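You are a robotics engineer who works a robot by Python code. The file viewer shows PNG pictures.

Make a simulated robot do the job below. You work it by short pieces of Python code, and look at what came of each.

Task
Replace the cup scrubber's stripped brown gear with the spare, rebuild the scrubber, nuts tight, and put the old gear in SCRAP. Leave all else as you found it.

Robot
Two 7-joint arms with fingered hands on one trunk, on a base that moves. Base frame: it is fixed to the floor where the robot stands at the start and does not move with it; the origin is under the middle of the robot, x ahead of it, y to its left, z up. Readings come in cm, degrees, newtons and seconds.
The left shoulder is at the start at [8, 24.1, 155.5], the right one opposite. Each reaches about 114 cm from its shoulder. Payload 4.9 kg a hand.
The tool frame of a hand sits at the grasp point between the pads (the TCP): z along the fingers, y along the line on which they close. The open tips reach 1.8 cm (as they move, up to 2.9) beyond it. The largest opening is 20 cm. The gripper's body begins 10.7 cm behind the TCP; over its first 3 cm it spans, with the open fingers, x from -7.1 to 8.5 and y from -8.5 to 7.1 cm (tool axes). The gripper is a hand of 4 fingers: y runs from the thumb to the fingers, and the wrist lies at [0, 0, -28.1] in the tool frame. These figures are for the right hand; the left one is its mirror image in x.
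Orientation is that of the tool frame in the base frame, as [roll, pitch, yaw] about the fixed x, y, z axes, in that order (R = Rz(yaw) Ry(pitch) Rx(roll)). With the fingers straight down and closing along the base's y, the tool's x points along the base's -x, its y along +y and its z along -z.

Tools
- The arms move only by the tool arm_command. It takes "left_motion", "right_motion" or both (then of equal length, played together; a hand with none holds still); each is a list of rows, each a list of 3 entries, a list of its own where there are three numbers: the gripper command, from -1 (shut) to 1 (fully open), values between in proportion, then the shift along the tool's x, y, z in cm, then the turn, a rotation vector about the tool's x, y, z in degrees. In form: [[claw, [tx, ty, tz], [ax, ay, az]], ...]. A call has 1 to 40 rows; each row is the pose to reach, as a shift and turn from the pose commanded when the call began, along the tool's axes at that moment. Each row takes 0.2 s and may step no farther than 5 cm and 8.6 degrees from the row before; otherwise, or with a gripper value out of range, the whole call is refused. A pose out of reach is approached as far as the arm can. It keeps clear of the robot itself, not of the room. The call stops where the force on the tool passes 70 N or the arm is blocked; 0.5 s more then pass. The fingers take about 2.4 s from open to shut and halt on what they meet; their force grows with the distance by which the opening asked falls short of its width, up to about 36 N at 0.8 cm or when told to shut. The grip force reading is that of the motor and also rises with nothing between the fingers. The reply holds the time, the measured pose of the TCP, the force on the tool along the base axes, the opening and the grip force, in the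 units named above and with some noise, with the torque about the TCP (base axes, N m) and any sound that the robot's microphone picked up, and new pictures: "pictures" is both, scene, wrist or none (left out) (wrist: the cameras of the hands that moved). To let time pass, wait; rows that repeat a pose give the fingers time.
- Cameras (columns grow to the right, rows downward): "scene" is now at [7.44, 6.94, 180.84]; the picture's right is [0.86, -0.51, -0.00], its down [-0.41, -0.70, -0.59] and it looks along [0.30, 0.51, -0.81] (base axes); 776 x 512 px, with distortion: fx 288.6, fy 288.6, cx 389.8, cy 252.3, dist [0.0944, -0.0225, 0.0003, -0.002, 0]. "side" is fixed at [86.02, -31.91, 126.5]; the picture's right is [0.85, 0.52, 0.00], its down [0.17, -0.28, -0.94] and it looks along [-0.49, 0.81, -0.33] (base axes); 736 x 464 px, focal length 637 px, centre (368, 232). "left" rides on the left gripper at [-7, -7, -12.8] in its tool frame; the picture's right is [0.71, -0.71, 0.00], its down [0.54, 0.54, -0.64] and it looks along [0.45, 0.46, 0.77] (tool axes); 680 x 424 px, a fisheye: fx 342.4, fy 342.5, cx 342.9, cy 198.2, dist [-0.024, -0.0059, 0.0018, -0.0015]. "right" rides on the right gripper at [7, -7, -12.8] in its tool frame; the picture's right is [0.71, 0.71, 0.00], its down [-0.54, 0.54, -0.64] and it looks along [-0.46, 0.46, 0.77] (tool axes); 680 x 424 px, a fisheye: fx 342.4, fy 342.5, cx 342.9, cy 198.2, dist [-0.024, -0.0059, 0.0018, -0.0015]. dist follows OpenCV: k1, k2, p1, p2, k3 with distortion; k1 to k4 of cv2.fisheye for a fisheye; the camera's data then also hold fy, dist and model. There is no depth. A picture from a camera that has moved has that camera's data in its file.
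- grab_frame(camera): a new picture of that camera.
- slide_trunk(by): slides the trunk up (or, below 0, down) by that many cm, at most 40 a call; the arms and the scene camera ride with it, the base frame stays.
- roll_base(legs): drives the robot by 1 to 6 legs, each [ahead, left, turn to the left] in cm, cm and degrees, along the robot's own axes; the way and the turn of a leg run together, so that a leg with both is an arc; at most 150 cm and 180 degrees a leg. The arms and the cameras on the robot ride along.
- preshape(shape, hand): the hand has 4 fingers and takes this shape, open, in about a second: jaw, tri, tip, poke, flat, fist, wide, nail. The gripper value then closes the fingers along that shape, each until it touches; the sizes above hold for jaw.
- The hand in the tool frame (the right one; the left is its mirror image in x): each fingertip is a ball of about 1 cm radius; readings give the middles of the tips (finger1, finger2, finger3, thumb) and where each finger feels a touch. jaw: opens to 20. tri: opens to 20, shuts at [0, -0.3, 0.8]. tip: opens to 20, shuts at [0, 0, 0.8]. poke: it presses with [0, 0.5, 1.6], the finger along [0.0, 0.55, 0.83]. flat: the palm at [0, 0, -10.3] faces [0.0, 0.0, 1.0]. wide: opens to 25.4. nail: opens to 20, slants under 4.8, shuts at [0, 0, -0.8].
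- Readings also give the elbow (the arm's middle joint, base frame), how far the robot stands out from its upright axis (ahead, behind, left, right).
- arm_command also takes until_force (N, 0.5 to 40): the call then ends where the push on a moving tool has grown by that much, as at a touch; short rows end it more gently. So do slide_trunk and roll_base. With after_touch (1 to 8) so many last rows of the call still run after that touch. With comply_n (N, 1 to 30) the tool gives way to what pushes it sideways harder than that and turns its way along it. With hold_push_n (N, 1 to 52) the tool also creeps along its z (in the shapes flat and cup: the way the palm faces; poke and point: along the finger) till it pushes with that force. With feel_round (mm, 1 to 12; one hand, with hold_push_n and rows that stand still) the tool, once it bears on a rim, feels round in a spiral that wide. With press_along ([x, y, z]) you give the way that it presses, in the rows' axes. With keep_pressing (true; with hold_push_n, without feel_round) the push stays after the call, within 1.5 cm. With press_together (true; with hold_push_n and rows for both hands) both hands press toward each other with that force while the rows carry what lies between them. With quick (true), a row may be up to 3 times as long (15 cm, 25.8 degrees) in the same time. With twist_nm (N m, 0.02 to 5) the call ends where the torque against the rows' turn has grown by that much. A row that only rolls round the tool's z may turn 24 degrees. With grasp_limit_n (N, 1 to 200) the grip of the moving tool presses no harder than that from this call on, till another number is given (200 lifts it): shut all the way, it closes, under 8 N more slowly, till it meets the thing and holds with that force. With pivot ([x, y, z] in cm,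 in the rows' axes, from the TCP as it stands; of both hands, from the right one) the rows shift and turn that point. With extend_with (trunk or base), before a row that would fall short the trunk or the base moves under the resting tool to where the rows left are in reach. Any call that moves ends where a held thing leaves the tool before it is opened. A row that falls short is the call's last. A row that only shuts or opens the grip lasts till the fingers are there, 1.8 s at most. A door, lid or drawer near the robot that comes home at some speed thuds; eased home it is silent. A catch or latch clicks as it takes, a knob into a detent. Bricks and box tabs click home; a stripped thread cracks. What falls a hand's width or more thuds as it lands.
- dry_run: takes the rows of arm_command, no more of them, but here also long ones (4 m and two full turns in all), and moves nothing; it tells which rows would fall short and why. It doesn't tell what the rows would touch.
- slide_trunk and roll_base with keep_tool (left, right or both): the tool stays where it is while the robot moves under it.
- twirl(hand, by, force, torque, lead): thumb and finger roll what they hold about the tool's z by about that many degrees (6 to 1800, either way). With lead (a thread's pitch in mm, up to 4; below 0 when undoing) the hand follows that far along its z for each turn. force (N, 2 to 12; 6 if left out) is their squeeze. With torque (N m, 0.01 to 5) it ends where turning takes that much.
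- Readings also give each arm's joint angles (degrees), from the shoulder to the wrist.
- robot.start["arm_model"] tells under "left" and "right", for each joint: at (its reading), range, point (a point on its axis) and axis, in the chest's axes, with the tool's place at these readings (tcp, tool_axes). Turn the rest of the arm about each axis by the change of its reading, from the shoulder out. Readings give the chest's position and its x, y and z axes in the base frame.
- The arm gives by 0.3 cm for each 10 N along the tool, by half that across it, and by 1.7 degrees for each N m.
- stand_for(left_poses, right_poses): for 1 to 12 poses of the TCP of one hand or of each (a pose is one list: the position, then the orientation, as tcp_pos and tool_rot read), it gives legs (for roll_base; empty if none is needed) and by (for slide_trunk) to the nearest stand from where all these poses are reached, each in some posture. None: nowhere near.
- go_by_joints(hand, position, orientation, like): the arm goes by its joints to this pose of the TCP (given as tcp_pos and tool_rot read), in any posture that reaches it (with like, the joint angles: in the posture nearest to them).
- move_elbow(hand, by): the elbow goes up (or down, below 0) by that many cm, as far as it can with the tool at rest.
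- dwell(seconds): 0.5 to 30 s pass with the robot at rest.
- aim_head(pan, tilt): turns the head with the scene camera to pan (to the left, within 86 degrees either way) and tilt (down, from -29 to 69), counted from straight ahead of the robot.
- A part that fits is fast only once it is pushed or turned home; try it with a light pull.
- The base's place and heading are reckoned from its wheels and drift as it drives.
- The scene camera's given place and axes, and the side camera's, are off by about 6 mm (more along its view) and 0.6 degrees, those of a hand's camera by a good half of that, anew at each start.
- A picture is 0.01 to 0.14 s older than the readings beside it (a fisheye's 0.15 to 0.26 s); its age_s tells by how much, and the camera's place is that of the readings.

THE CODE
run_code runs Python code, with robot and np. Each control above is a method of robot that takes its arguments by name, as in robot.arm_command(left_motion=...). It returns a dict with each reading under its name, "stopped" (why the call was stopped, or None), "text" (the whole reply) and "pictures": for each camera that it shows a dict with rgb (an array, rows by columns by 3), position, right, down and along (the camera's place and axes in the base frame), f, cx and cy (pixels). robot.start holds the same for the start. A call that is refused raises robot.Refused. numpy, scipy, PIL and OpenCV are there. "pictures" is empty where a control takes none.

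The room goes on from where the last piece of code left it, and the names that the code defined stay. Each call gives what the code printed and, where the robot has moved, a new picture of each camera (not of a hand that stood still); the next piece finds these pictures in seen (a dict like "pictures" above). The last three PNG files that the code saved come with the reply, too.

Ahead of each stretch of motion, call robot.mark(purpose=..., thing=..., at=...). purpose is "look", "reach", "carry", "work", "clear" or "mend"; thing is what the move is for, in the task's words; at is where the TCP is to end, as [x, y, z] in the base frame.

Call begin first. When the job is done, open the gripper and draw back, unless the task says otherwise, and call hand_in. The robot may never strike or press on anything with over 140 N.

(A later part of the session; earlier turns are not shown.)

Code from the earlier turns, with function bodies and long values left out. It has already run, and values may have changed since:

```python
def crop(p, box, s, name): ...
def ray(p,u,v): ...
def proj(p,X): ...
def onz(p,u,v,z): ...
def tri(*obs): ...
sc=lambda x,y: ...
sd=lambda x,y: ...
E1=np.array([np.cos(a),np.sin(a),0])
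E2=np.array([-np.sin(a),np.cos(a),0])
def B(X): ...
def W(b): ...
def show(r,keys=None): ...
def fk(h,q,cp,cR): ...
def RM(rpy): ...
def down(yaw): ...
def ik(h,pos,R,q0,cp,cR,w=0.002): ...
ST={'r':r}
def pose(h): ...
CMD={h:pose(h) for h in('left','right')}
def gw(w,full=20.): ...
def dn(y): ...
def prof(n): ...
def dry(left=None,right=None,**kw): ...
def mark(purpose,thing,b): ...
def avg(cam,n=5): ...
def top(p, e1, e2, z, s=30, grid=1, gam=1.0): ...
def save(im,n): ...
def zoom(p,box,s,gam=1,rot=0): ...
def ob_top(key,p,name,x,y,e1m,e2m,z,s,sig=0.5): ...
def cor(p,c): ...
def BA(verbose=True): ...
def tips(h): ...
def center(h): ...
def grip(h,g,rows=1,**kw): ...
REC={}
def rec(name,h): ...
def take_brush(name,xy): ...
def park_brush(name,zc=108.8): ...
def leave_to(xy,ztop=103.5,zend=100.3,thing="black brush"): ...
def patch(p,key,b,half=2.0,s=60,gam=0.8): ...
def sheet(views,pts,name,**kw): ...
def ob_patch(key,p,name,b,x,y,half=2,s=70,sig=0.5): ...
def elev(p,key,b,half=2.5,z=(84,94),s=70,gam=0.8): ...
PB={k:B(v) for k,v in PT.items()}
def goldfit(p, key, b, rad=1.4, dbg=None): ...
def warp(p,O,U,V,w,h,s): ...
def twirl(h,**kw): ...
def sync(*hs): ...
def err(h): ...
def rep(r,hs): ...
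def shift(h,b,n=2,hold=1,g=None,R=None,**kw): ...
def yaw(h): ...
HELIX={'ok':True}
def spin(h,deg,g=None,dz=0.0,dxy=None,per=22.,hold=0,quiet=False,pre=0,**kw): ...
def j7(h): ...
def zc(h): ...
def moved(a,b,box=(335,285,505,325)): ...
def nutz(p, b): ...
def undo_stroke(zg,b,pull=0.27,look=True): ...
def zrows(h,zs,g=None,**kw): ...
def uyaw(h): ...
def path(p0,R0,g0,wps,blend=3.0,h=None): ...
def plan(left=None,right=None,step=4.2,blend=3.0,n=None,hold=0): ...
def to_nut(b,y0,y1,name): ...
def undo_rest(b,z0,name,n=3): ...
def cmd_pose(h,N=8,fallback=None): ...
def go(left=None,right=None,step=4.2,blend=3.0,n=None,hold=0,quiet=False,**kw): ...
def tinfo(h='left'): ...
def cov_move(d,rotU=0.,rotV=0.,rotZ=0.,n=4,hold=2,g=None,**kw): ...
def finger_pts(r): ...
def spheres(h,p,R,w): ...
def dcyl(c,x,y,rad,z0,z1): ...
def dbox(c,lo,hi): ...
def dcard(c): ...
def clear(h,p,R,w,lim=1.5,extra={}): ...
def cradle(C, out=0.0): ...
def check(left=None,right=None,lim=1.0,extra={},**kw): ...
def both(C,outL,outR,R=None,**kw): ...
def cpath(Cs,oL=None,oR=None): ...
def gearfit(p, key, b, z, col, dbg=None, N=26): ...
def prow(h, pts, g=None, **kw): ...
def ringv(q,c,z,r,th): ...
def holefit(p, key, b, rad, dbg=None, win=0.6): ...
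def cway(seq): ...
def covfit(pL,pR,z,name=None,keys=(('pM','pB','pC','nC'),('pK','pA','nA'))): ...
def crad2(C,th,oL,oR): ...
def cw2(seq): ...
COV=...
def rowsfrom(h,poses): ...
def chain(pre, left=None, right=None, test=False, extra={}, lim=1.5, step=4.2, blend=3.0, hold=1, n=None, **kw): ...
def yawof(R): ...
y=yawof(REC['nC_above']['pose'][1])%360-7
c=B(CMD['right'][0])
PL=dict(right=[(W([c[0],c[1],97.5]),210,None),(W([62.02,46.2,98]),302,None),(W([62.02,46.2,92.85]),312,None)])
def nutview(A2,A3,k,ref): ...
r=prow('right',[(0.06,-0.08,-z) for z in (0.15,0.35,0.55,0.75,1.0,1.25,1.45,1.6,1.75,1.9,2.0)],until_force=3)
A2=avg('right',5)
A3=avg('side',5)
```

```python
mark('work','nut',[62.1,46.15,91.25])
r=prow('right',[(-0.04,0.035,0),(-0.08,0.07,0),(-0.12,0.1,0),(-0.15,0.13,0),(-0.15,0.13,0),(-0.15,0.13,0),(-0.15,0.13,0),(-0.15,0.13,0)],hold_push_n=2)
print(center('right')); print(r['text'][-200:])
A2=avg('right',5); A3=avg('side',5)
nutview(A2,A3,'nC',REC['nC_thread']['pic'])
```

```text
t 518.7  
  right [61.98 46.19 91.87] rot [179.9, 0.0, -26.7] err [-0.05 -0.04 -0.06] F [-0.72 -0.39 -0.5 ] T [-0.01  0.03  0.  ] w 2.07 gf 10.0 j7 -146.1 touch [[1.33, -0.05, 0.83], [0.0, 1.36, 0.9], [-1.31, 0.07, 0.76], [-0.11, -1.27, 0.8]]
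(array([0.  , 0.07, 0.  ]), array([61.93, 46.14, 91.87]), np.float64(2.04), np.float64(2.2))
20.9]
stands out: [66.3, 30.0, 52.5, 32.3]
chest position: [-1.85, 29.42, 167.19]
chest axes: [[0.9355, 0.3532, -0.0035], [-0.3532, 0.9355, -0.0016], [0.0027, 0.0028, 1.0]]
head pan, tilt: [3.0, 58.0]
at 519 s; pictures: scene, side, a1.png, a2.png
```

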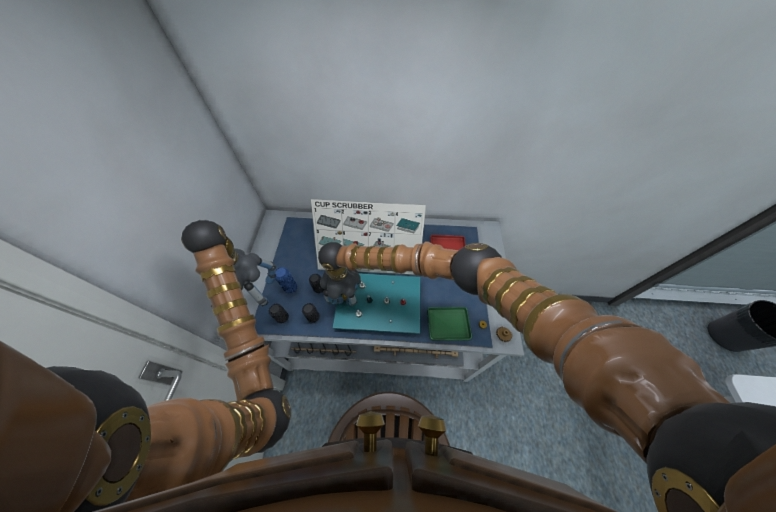

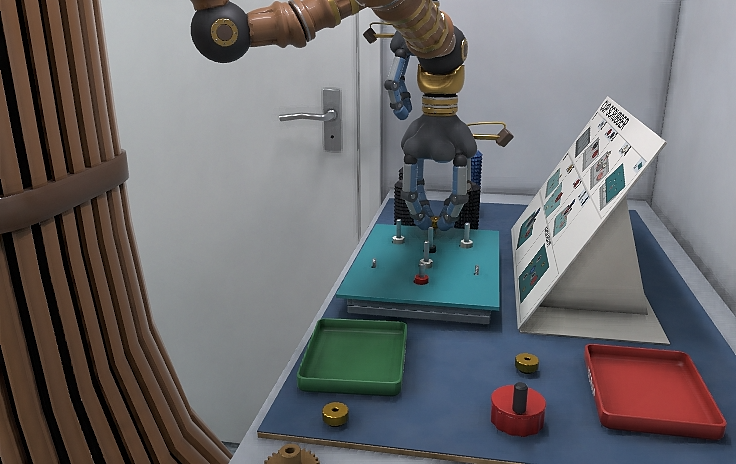

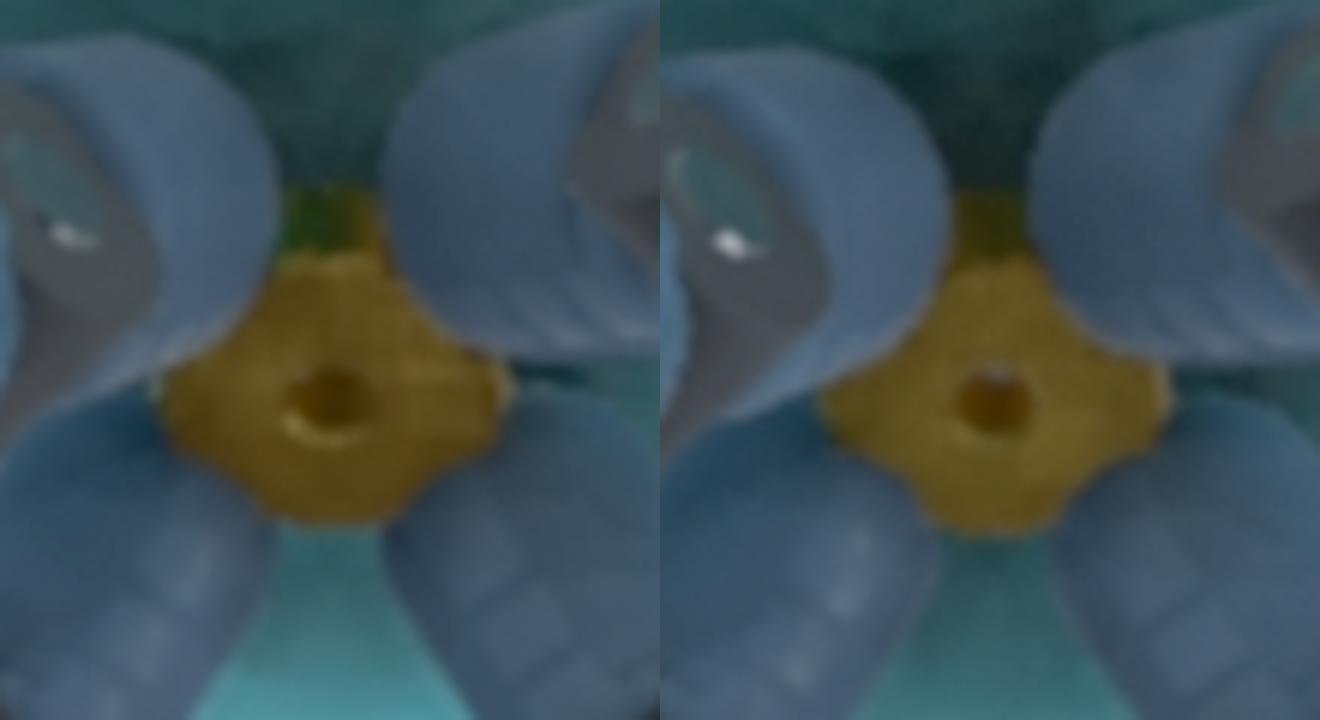

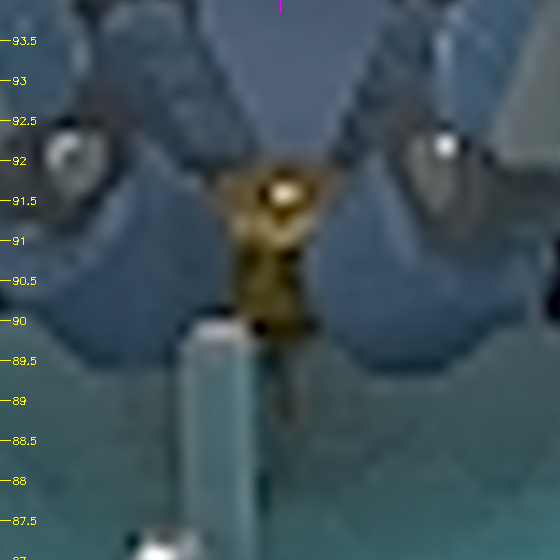

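```python
r=prow('right',[(0.03,-0.02,-z) for z in (0.15,0.3,0.45,0.6,0.7,0.8,0.9,1.0)],until_force=3)
print(center('right')); print(r['text'][-200:])
A2=avg('right',5); A3=avg('side',5)
nutview(A2,A3,'nC',REC['nC_thread']['pic'])
```

```text
t 520.8 STOP: stopped in row 8 (right hand): the force on the tool changed by as much as was asked; the commanded pose now l 
  right [62.03 46.09 91.08] rot [179.8, 0.0, -26.7] err [ 0.   -0.13 -0.01] F [-1.8  -0.48  0.  ] T [-0.01  0.04 -0.01] w 2.07 gf 12.5 j7 -146.7 touch [[1.27, -0.08, 0.82], [0.03, 1.3, 0.88], [-1.28, 0.02, 0.82], [-0.08, -1.35, 0.8]]
(array([ 0.01, -0.01,  0.  ]), array([62.04, 46.09, 91.08]), np.float64(2.03), np.float64(2.03))
026, 1.0]]
head pan, tilt: [3.0, 58.0]
stopped in row 8 (right hand): the force on the tool changed by as much as was asked; the commanded pose now lies on the row's line, as far along as the tool got
at 521 s; pictures: scene, right, side, a1.png, a2.png
```

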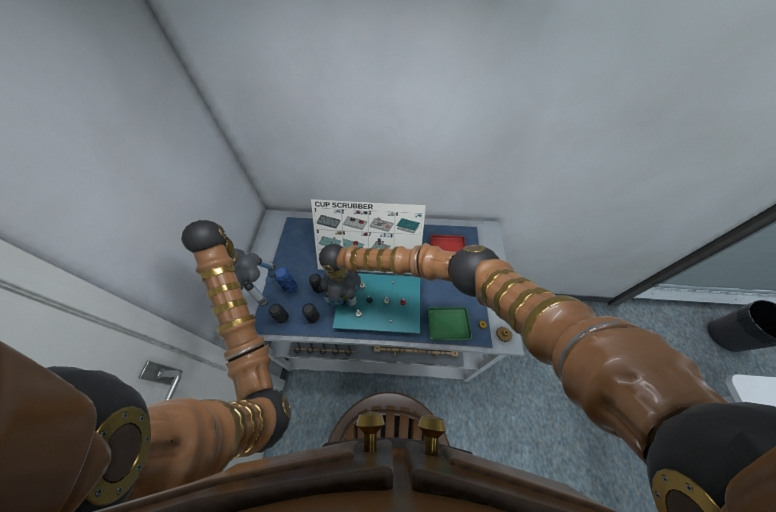

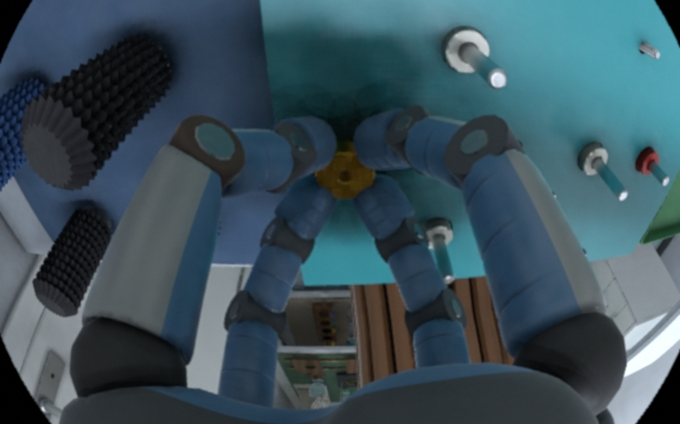

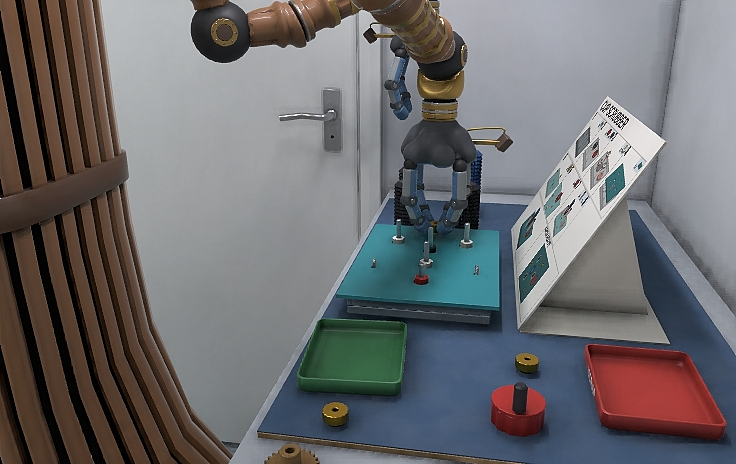

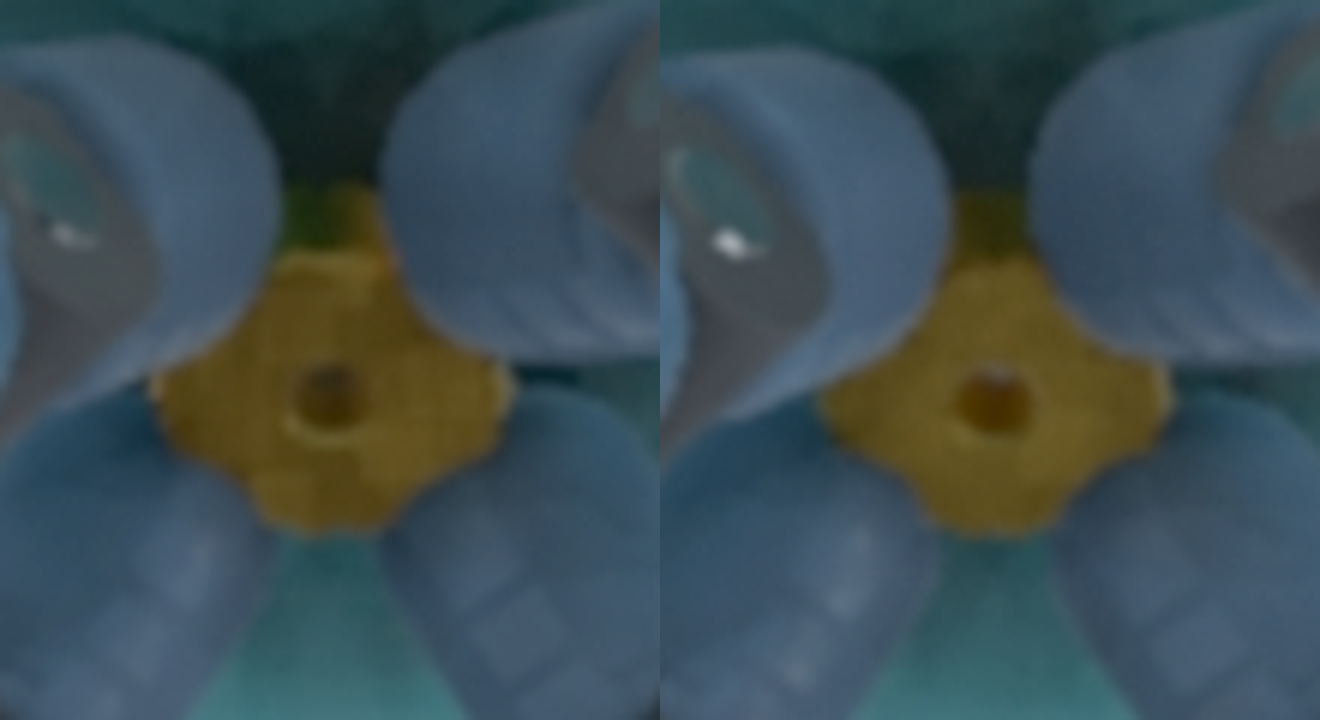

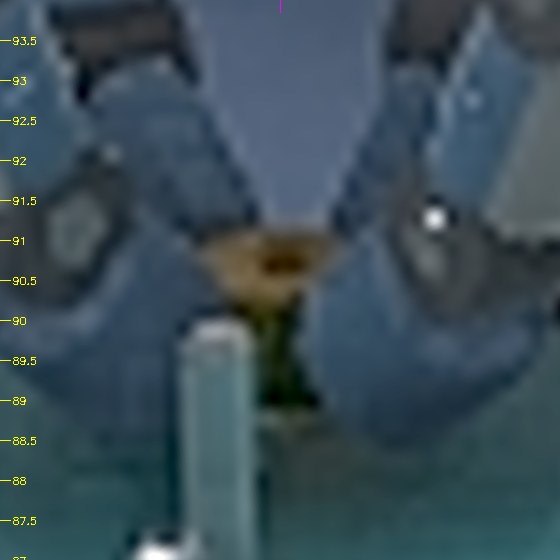

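```python
print(HELIX)
def nuttop(k,n=5):
    A3=avg('side',n); return A3,elev(A3,'side',PB[k],half=2.2,z=(88,92),s=110)
r=spin('right',300,hold=1,hold_push_n=2.5,twist_nm=0.15); print(center('right'),uyaw('right'))
print([l for l in r['text'].split('\n') if not l.startswith(('left','chest','trunk','robot','stands','head'))])
A3,e=nuttop('nC'); save(e,'a1.png')
```

```text
{'ok': True}
t 525.9  
  right [61.99 46.19 90.97] rot [-180.0, 0.1, 33.0] err [-0.03 -0.05  0.07] F [-4.58 -2.94  2.4 ] T [-0.05  0.07  0.03] w 2.19 gf 13.9 j7 129.0 touch [[1.34, -0.1, 0.7], [-0.04, 1.25, 0.79], [-1.37, -0.01, 0.84], [0.0, -1.35, 0.82]]
(array([ 0.  , -0.02,  0.  ]), array([61.99, 46.21, 90.97]), np.float64(2.04), np.float64(2.01)) 11.985599866956619
['time: 525.9', 'right_tcp_pos: [40.98, 65.55, 90.97]', 'right_tool_rot: [-180.0, 0.1, 33.0]', 'right_contact_force: [-3.2, -4.4, 2.4]', 'right_ft_torque: [-0.07, 0.05, 0.03]', 'right_width: 2.19', 'right_grasp_force: 13.9', 'right_shape: jaw', 'right_fingertips: [[2.02, 0.05, 0.76], [-0.08, 1.98, 0.78], [-2.02, -0.01, 0.7], [0.05, -2.03, 0.86]]', 'right_touch: [[1.34, -0.1, 0.7], [-0.04, 1.25, 0.79], [-1.37, -0.01, 0.84], [0.0, -1.35, 0.82]]', 'right_joint angles: [-26.3, 25.2, -28.8, 60.5, 11.9, -82.9, 129.0]', 'right_elbow: [27.15, 27.1, 128.39]', "right joints allow a turn about the tool's z of: [50.0, -330.0]"]
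at 526 s; pictures: scene, right, side, a1.png
```

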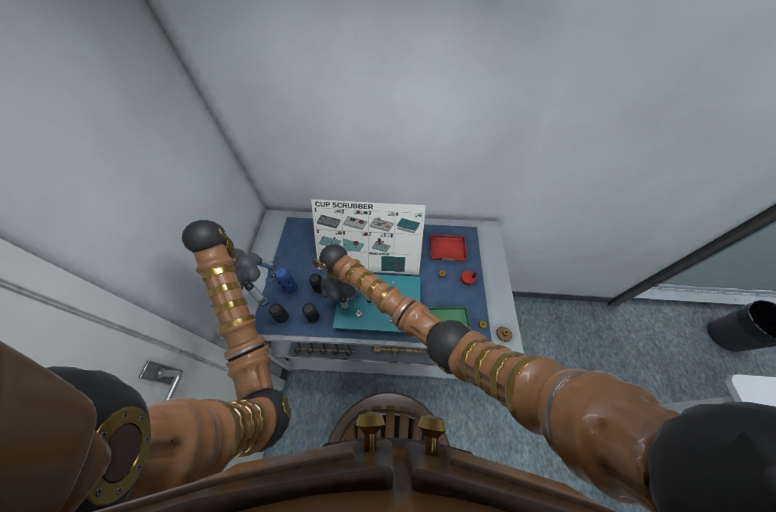

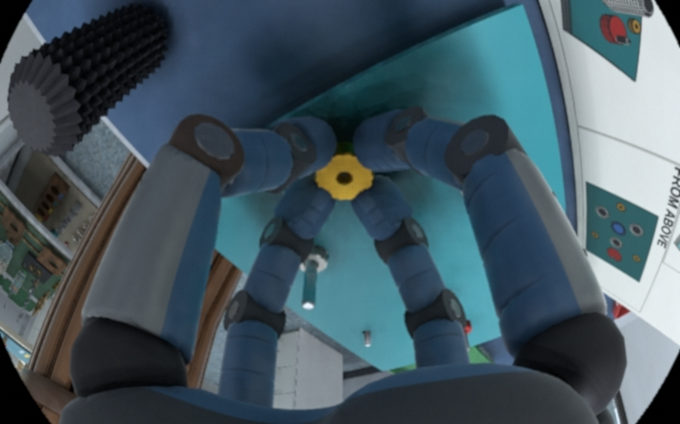

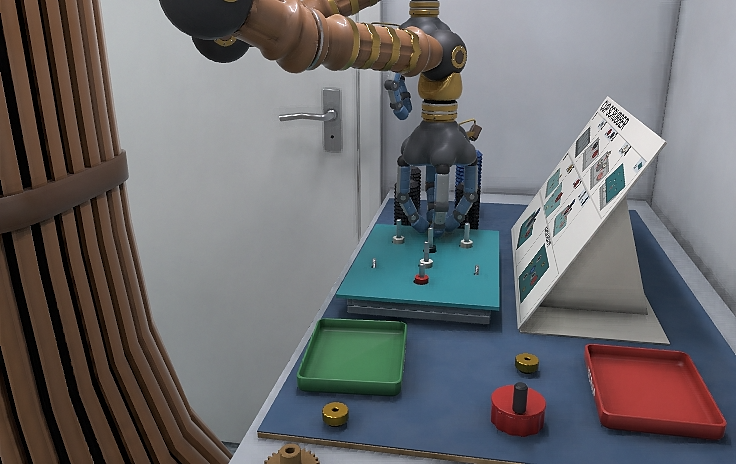

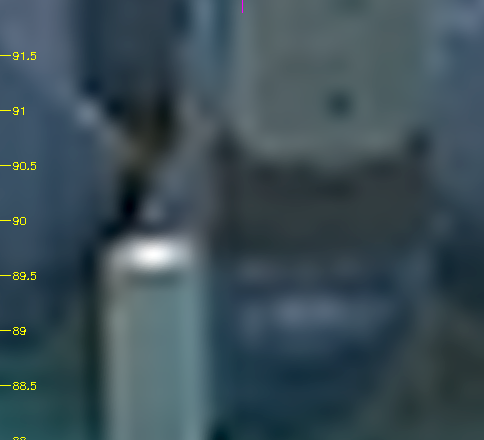

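```python
def stroke(k,back,fwd,z=91.0,xy=None,push=2.5,tw=0.15,per=22.,lim=14):
    c=B(CMD['right'][0]); d=np.zeros(2) if xy is None else np.array(xy)-c[:2]
    grip('right',gw(3.9),rows=2)
    spin('right',-back,dz=z-c[2],dxy=d,hold=0)
    grip('right',-1,rows=2,grasp_limit_n=lim)
    y0=uyaw('right')
    kw=dict(hold_push_n=push) if push else {}
    r=spin('right',fwd,hold=1,twist_nm=tw,per=per,**kw); print('  turned',round(y0-uyaw('right'),1),center('right'),r.get('sound'))
    return r
print(B(CMD['right'][0]))
r=stroke('nC',308,318,z=91.0,xy=(61.99,46.2))
```

```text
[62.02 46.24 90.9 ]
t 528.0  
  right [62.   46.18 90.99] rot [-180.0, 0.1, 33.0] err [-0.02 -0.05  0.09] F [-0.89 -0.16  0.37] T [-0.02  0.01 -0.01] w 3.91 gf 0.1 j7 129.0 touch None
  centre [-0.03  0.05  0.  ] [61.98 46.12 90.99] 3.94 3.91
t 531.9  
  right [62.01 46.06 90.97] rot [180.0, -0.2, -18.6] err [ 0.02 -0.11 -0.03] F [ 0.11 -0.26  0.  ] T [-0.03  0.02 -0.01] w 3.9 gf 0.2 j7 -157.2 touch None
t 533.4  
  right [61.98 46.06 90.92] rot [-180.0, -0.1, -19.0] err [-0.02 -0.11 -0.08] F [-0.26  0.38  0.42] T [-0.01  0.03  0.01] w 2.24 gf 10.2 j7 -157.1 touch [[1.21, -0.01, 0.69], [-0.09, 1.22, 0.79], [-1.43, -0.05, 0.84], [-0.01, -1.37, 0.9]]
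  centre [-0.04  0.02  0.  ] [61.93 46.07 90.92] 1.98 2.02
t 538.6  
  right [62.09 46.17 90.82] rot [-179.9, -0.1, 22.9] err [0.04 0.04 0.06] F [-0.12  1.34  3.  ] T [ 0.03 -0.    0.06] w 2.23 gf 13.7 j7 136.5 touch [[1.21, 0.04, 0.63], [-0.14, 1.29, 0.77], [-1.5, -0.17, 0.8], [-0.01, -1.31, 0.76]]
  turned 318.1 (array([-0.08,  0.02,  0.  ]), array([62.01, 46.15, 90.82]), np.float64(1.88), np.float64(2.02)) None
at 539 s; pictures: scene, right, side
```

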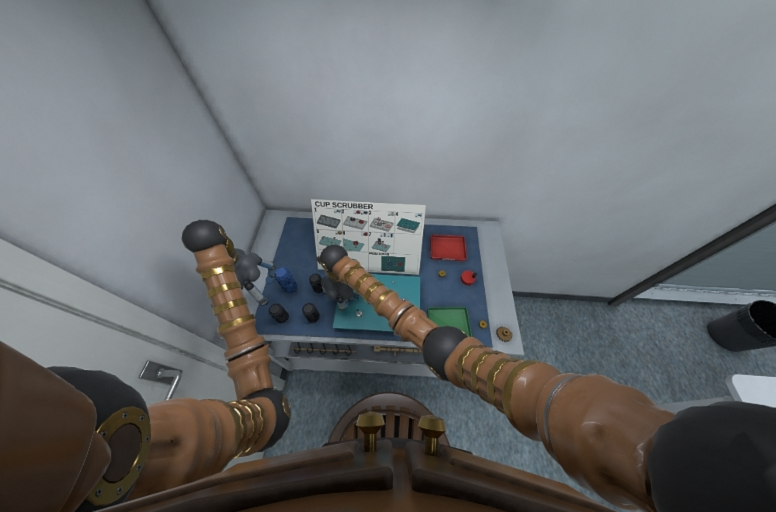

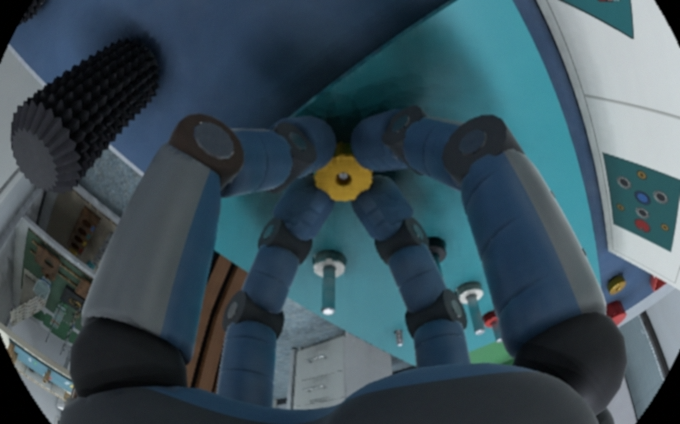

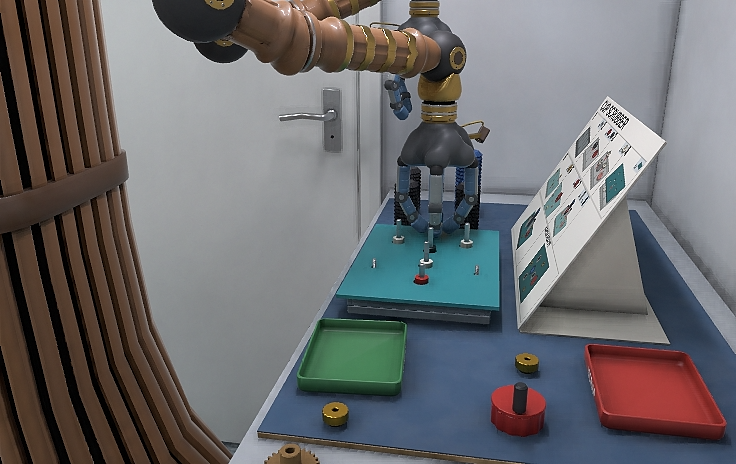

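```python
r=stroke('nC',318,318,z=91.02,xy=(62.02,46.19))
A2=avg('right',4); save(zoom(A2,(290,110,400,230),6,0.7),'a1.png')
```

```text
t 540.2  
  right [61.99 46.1  90.7 ] rot [-180.0, -0.2, 23.3] err [-0.07 -0.02 -0.06] F [-0.23  0.4   1.49] T [ 0.02 -0.01 -0.01] w 3.9 gf 0.0 j7 136.3 touch None
  centre [-0.02  0.01  0.  ] [61.97 46.09 90.7 ] 3.84 3.77
t 544.2  
  right [61.99 46.13 90.86] rot [179.9, -0.3, -18.8] err [-0.03 -0.05 -0.15] F [ 0.81 -1.5   1.1 ] T [ 0.03 -0.01  0.02] w 3.9 gf 0.0 j7 -160.1 touch None
t 545.7  
  right [61.96 46.11 90.81] rot [179.9, -0.4, -19.1] err [-0.06 -0.07 -0.2 ] F [ 0.02 -0.02  0.08] T [-0.02 -0.   -0.02] w 2.07 gf 9.7 j7 -160.0 touch [[1.38, -0.01, 0.8], [0.01, 1.28, 0.74], [-1.22, 0.03, 0.85], [-0.04, -1.32, 0.8]]
  centre [ 0.03 -0.05  0.  ] [62.01 46.13 90.81] 1.99 1.95
t 551.1  
  right [61.93 46.18 90.68] rot [179.8, -0.1, 23.0] err [-0.04  0.02  0.13] F [0.31 0.52 3.3 ] T [-0.02  0.01  0.04] w 2.22 gf 13.8 j7 135.0 touch [[1.31, 0.02, 0.81], [0.01, 1.33, 0.81], [-1.31, 0.03, 0.8], [0.0, -1.29, 0.64]]
  turned 318.0 (array([0.03, 0.01, 0.  ]), array([61.95, 46.18, 90.68]), np.float64(1.99), np.float64(1.85)) None
at 551 s; pictures: scene, side, a1.png
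```

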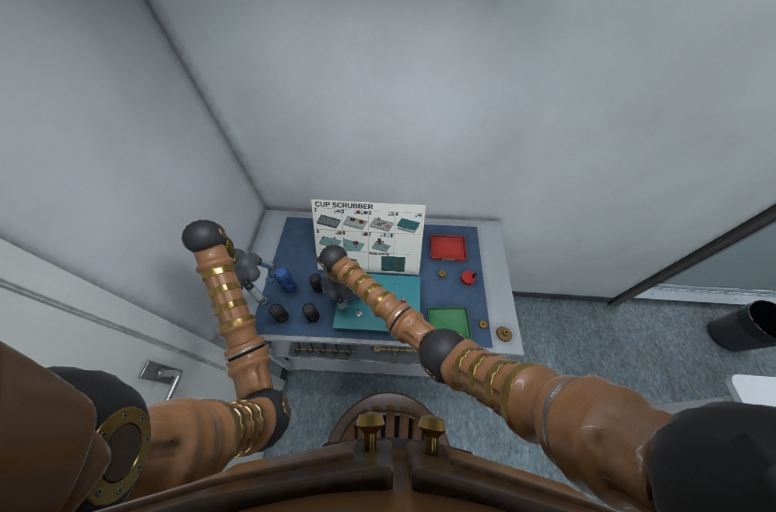

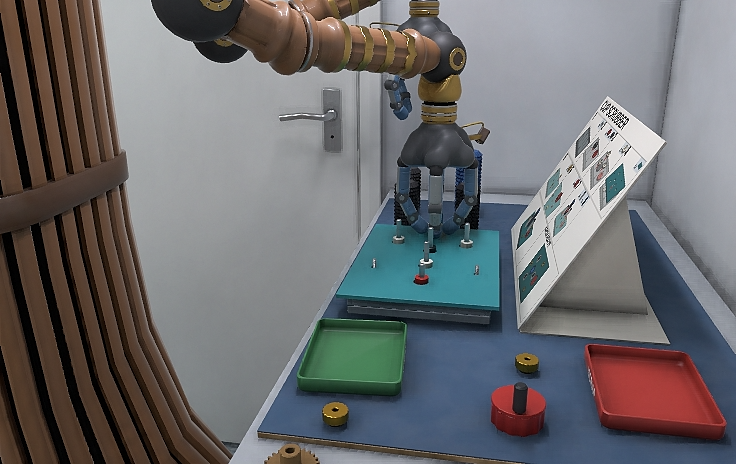

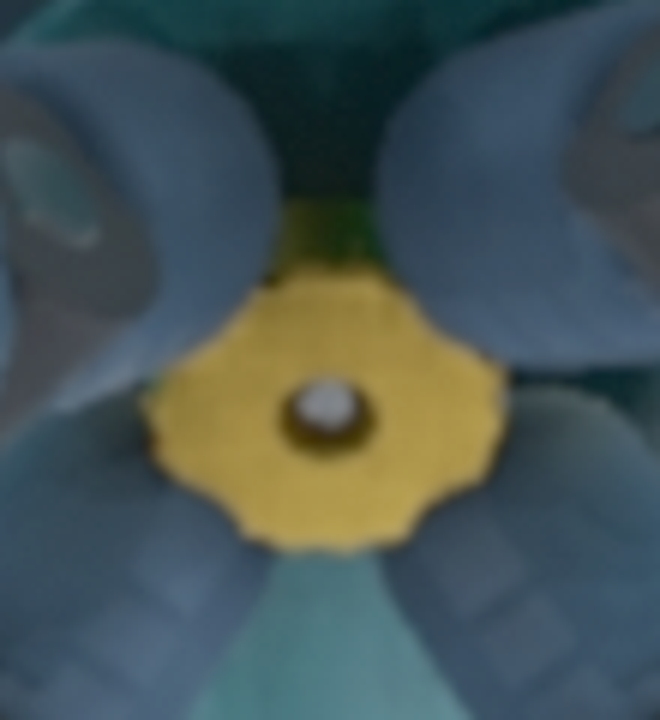

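```python
r=stroke('nC',314,310,z=91.1,xy=(62.03,46.2),push=0,tw=0.1,per=10.,lim=12)
print([l for l in r['text'].split('\n') if not l.startswith(('left','chest','trunk','robot','stands','head'))])
A2=avg('right',4); save(zoom(A2,(290,110,400,230),6,0.7),'a1.png')
```

```text
t 553.0  
  right [62.01 46.17 90.49] rot [179.8, 0.0, 23.3] err [ 0.04  0.01 -0.06] F [-0.28  0.08  2.01] T [-0.01  0.    0.01] w 3.98 gf 6.7 j7 134.8 touch [[1.36, 0.04, 0.25], [-0.03, 1.28, 0.28], [-1.32, 0.0, 0.29], [-0.01, -1.33, 0.42]]
  centre [-0.11 -0.05  0.  ] [61.9  46.22 90.49] 2.19 1.99
t 553.9 STOP: stopped in row 3 (right hand): the held thing left the tool; the commanded pose is now the measured one 
  right [61.94 46.24 90.67] rot [179.7, 0.1, 27.5] err [0.01 0.12 0.02] F [ 0.47 -0.72  0.3 ] T [-0.03 -0.02  0.01] w 4.01 gf 0.0 j7 130.7 touch None
t 554.8  
  right [61.86 46.04 90.6 ] rot [179.5, 0.2, 27.6] err [-0.07 -0.07 -0.05] F [-0.05 -0.14  1.3 ] T [-0.02  0.05  0.  ] w 2.29 gf 3.1 j7 130.7 touch [[1.49, -0.26, 1.09], [0.1, 1.52, 1.29], [-1.71, -0.17, 1.4], [-0.08, -1.29, 0.82]]
  centre [-0.04 -0.04  0.  ] [61.82 46.08 90.6 ] 2.4 2.25
cmd_pose: poor fit 4 21
t 558.9  
  right [61.88 46.12 90.59] rot [179.9, -0.2, -58.6] err [-0.07 -0.02  0.01] F [-0.63 -2.44  0.4 ] T [ 0.01 -0.05  0.  ] w 2.36 gf 12.0 j7 172.0 touch [[1.35, 0.09, 0.81], [0.02, 1.18, 0.66], [-1.3, 0.06, 0.82], [0.0, -1.48, 0.88]]
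  turned 86.3 (array([-0.02, -0.07,  0.  ]), array([61.95, 46.15, 90.59]), np.float64(1.86), np.float64(1.88)) None
['time: 558.9', 'right_tcp_pos: [40.9, 65.45, 90.59]', 'right_tool_rot: [179.9, -0.2, -58.6]', 'right_contact_force: [0.3, -2.5, 0.4]', 'right_ft_torque: [0.03, -0.04, 0.0]', 'right_width: 2.36', 'right_grasp_force: 12.0', 'right_shape: jaw', 'right_fingertips: [[1.91, 0.1, 0.72], [-0.03, 1.87, 0.69], [-1.95, 0.05, 0.74], [0.05, -2.01, 0.66]]', 'right_touch: [[1.35, 0.09, 0.81], [0.02, 1.18, 0.66], [-1.3, 0.06, 0.82], [0.0, -1.48, 0.88]]', 'right_joint angles: [-71.0, 68.6, 130.8, 60.0, -89.2, -44.8, 172.0]', 'right_elbow: [15.28, 50.15, 148.37]', 'right hand out of reach, approached as far as the arm can: row 11 (row 11: joint 7 at its end (1 is at the shoulder); short by 0.0 cm and 7.0 degrees)', "right joints allow a turn about the tool's z of: [0.0, -340.0]"]
at 559 s; pictures: scene, right, side, a1.png
```

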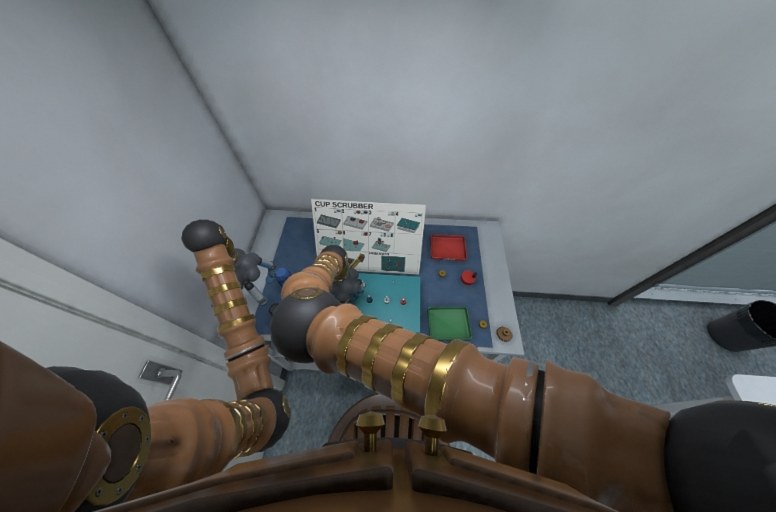

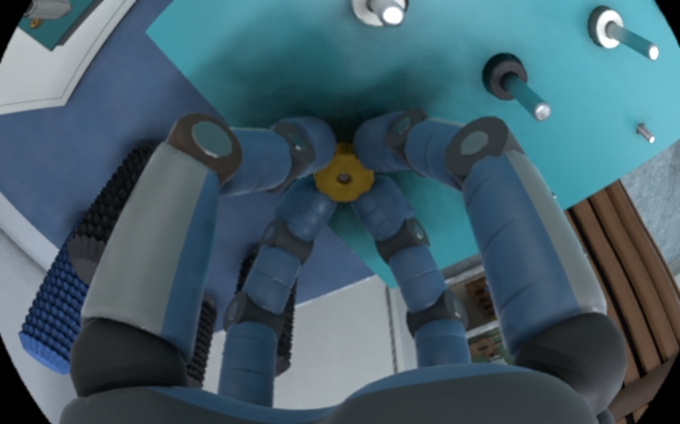

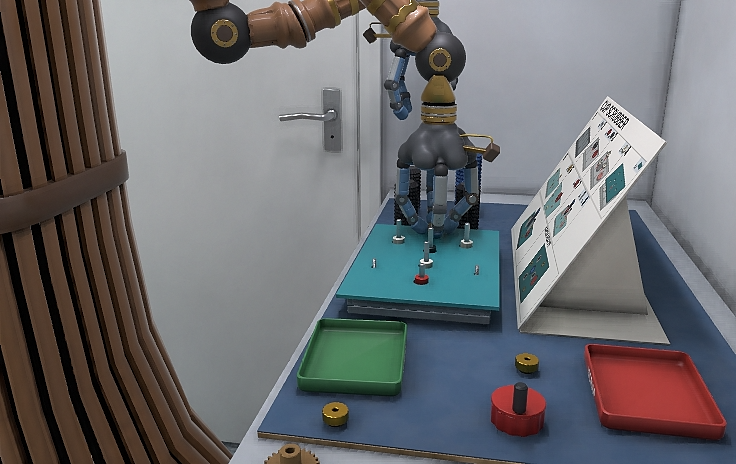

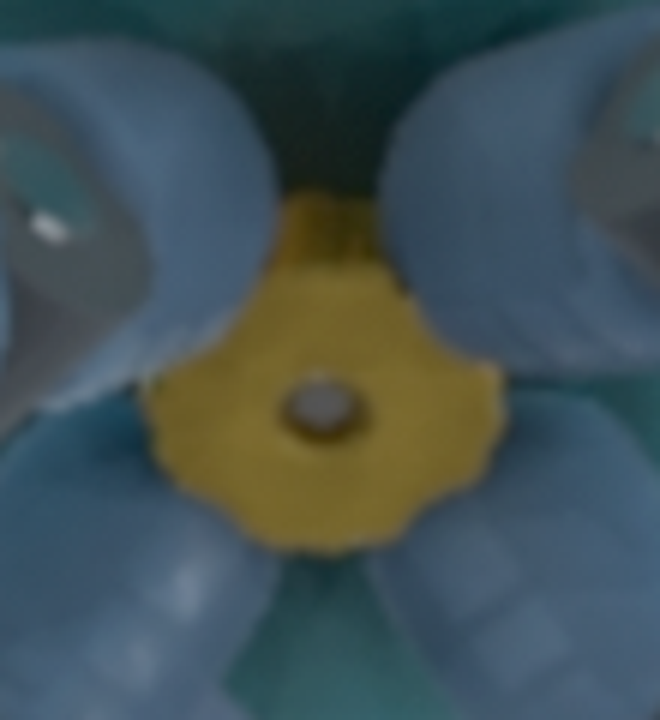

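```python
r=ST['r']; print(r['text'])
print(B(CMD['right'][0]),yawof(CMD['right'][1]),uyaw('right'),yaw('right'))
for j in robot.start['arm_model']['right']['joints'] if isinstance(robot.start['arm_model']['right'],dict) and 'joints' in robot.start['arm_model']['right'] else [robot.start['arm_model']['right']]: print(j)
```

```text
time: 558.9
left_tcp_pos: [26.73, 87.88, 107.02]
left_tool_rot: [179.9, 0.2, 66.2]
left_contact_force: [0.5, 0.4, 0.0]
left_ft_torque: [-0.04, -0.03, -0.02]
left_width: 7.54
left_grasp_force: 0.0
left_shape: jaw
left_fingertips: [[-4.63, 0.01, 0.78], [-0.05, 4.65, 0.84], [4.76, 0.07, 0.85], [0.0, -4.68, 0.76]]
left_joint angles: [12.5, 1.5, 15.1, 112.4, -0.3, -113.8, -72.2]
left_elbow: [0.35, 58.23, 122.4]
right_tcp_pos: [40.9, 65.45, 90.59]
right_tool_rot: [179.9, -0.2, -58.6]
right_contact_force: [0.3, -2.5, 0.4]
right_ft_torque: [0.03, -0.04, 0.0]
right_width: 2.36
right_grasp_force: 12.0
right_shape: jaw
right_fingertips: [[1.91, 0.1, 0.72], [-0.03, 1.87, 0.69], [-1.95, 0.05, 0.74], [0.05, -2.01, 0.66]]
right_touch: [[1.35, 0.09, 0.81], [0.02, 1.18, 0.66], [-1.3, 0.06, 0.82], [0.0, -1.48, 0.88]]
right_joint angles: [-71.0, 68.6, 130.8, 60.0, -89.2, -44.8, 172.0]
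right_elbow: [15.28, 50.15, 148.37]
right hand out of reach, approached as far as the arm can: row 11 (row 11: joint 7 at its end (1 is at the shoulder); short by 0.0 cm and 7.0 degrees)
right joints allow a turn about the tool's z of: [0.0, -340.0]
trunk travel left (down, up): [-68.9, 15.1]
robot x, y, heading: [-2.35, 29.2, 20.9]
stands out: [63.9, 30.0, 52.5, 33.6]
chest position: [-1.99, 29.49, 166.96]
chest axes: [[0.9356, 0.353, -0.0027], [-0.353, 0.9356, -0.0026], [0.0016, 0.0034, 1.0]]
head pan, tilt: [3.0, 58.0]
[61.95 46.14 90.58] -79.90669869337263 -79.90669869337263 -79.90669869337263
{'at': [-22.03, 7.11, -11.0, 107.65, 1.47, -114.49, -56.43], 'range': [[-107.0, 107.0], [-66.0, 124.0], [-147.0, 147.0], [2.0, 147.0], [-164.0, 164.0], [-115.0, 115.0], [-172.0, 172.0]], 'point': [[7.5, -24.41, 11.02], [7.54, -24.39, -0.01], [9.12, -23.74, -13.32], [16.24, -19.99, -43.85], [27.74, -12.49, -42.06], [48.96, 1.6, -30.27], [49.0, 1.62, -37.27]], 'axis': [[0.003, 0.0019, -1.0], [0.3751, -0.927, -0.0007], [0.1177, 0.0483, -0.9919], [0.5437, -0.8389, 0.0236], [0.7562, 0.5019, 0.4199], [0.5529, -0.8333, 0.0004], [0.005, 0.0029, -1.0]], 'slides': [False, False, False, False, False, False, False], 'tcp': [49.1, 1.68, -58.34], 'tool_axes': [[-1.0, 0.0, -0.005], [0.0, 1.0, 0.0029], [0.005, 0.0029, -1.0]]}
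at 559 s; pictures: none, as the robot has not moved
```

```python
mark('mend','nut',[62.02,46.18,91.2])
def opened(w=3.5):
    t=np.array(ST['r']['right_fingertips']); return np.hypot(t[:,0],t[:,1]).min()>w/2+1-0.25
r=grip('right',gw(4.1),rows=3); print(opened())
if opened():
    r=prow('right',[(0.05,0.03,0.4),(0.07,0.04,0.7)])
    if not r['stopped']:
        r=spin('right',-200,per=16); print(r['right_joint angles'],r['right_elbow'],uyaw('right'))
```

```text
t 560.8  
  right [61.85 46.09 90.54] rot [179.7, -0.3, -58.5] err [-0.1  -0.05 -0.04] F [-0.49 -0.49  1.42] T [-0.03  0.    0.  ] w 3.98 gf 0.1 j7 172.1 touch [[1.29, -0.12, 0.41], [-0.01, 1.2, 0.41], [-1.39, -0.02, 0.44], None]
  centre [ 0.02 -0.16  0.  ] [62.01 46.1  90.54] 2.37 2.46
False
at 561 s; pictures: scene, right, side
```

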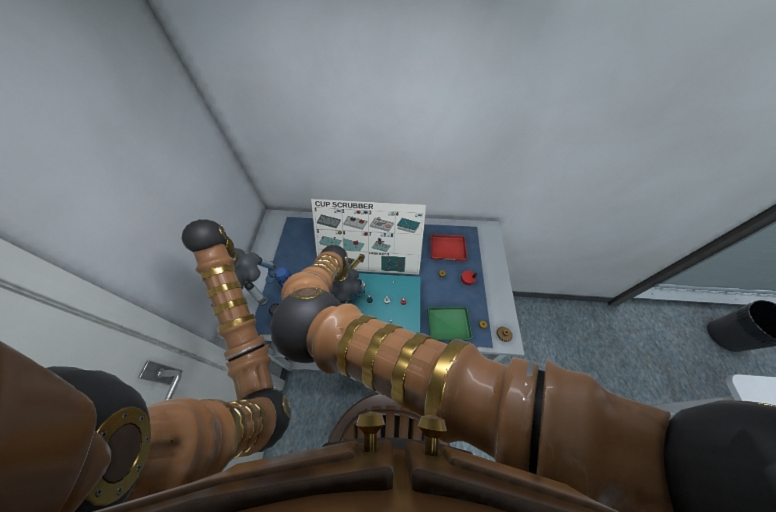

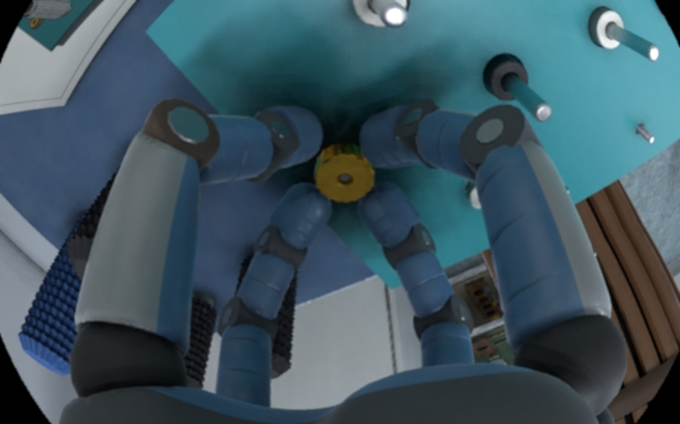

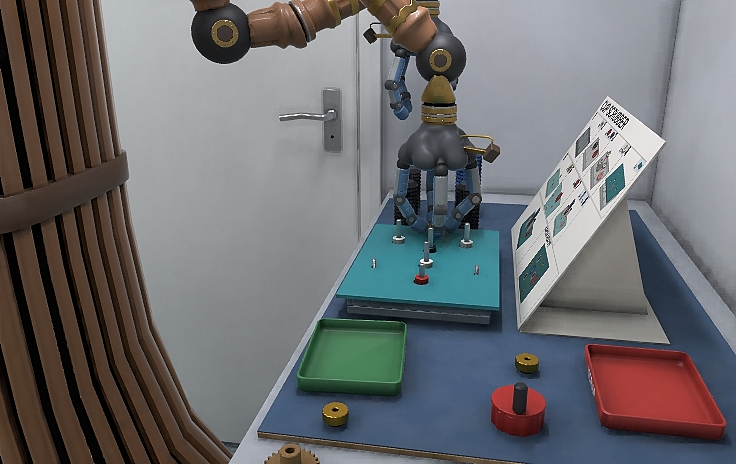

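```python
r=prow('right',[(0.05,0.03,0.3),(0.1,0.06,0.6),(0.1,0.06,0.6)]); print(opened(),center('right'),B(CMD['right'][0]))
if opened():
    c=B(CMD['right'][0])
    r=spin('right',-200,per=16,dz=91.3-c[2],dxy=np.array([62.03,46.19])-c[:2]); print(r['right_joint angles'],r['right_elbow'],uyaw('right'))
```

```text
cmd_pose: poor fit 4 16
t 561.9  
  right [62.07 46.25 91.12] rot [179.7, -0.3, -58.5] err [ 0.02  0.05 -0.04] F [-1.19  0.25  0.4 ] T [-0.01 -0.02  0.03] w 4.06 gf 0.1 j7 171.8 touch None
True (array([0.  , 0.06, 0.  ]), array([62.01, 46.24, 91.12]), np.float64(4.21), np.float64(4.14)) [62.05 46.2  91.16]
t 565.4  
  right [62.   46.18 91.27] rot [-179.7, 0.3, 141.6] err [-0.02  0.05 -0.05] F [-0.42 -0.26  0.4 ] T [ 0.    0.   -0.03] w 4.06 gf 0.2 j7 -26.0 touch None
[-77.9, 59.4, 112.9, 61.0, -70.6, -57.3, -26.0] [11.73, 47.1, 142.89] 120.33930956938457
at 565 s; pictures: scene, right, side
```

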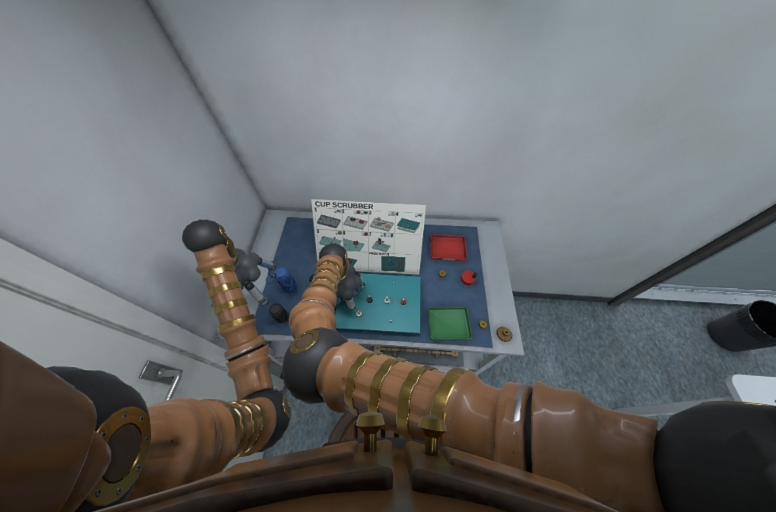

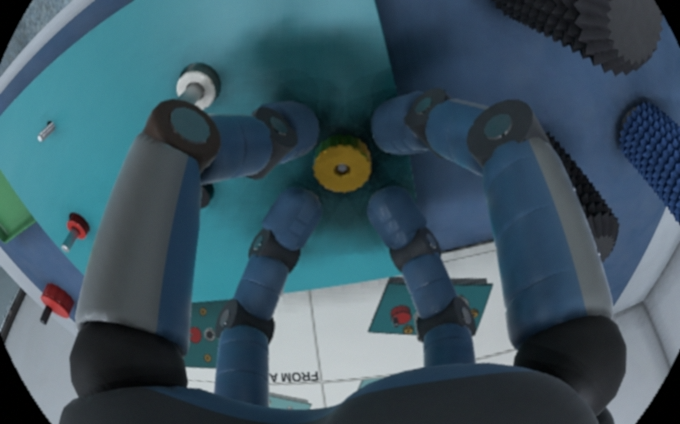

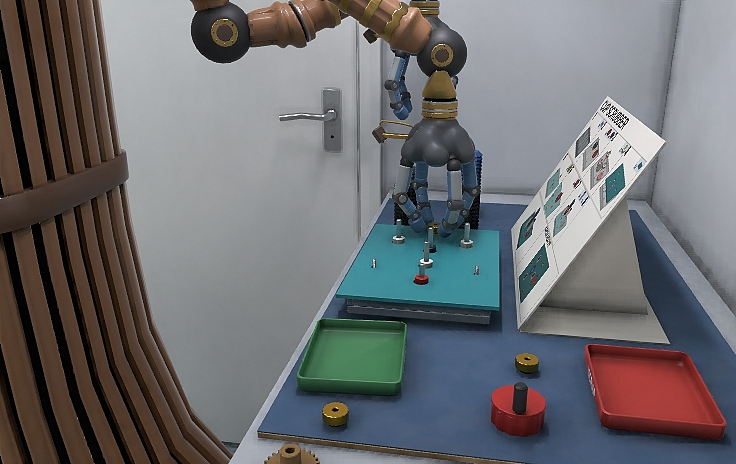

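```python
r=robot.move_elbow(hand='right',by=-17); ST['r']=r; sync('right'); rep(r,['right']); print(r['right_joint angles'],r['right_elbow'],uyaw('right')); print(r['text'][-400:])
```

```text
t 568.4  
  right [61.97 46.14 91.26] rot [-179.7, 0.3, 141.5] err [-0.06  0.02 -0.07] F [ 0.08 -0.35 -0.2 ] T [ 0.    0.   -0.01] w 4.06 gf 0.1 j7 4.4 touch None
[-61.9, 25.6, 30.8, 60.9, -13.2, -83.5, 4.4] [18.62, 31.16, 128.29] 120.22076913324106
-13.2, -83.5, 4.4]
right_elbow: [18.62, 31.16, 128.29]
right hand out of reach, approached as far as the arm can: row 1
trunk travel left (down, up): [-68.9, 15.1]
robot x, y, heading: [-2.37, 29.21, 20.9]
stands out: [61.1, 30.0, 52.5, 34.4]
chest position: [-1.86, 29.52, 167.06]
chest axes: [[0.9355, 0.3532, -0.0031], [-0.3532, 0.9355, -0.0017], [0.0023, 0.0027, 1.0]]
head pan, tilt: [3.0, 58.0]
at 568 s; pictures: scene, side
```

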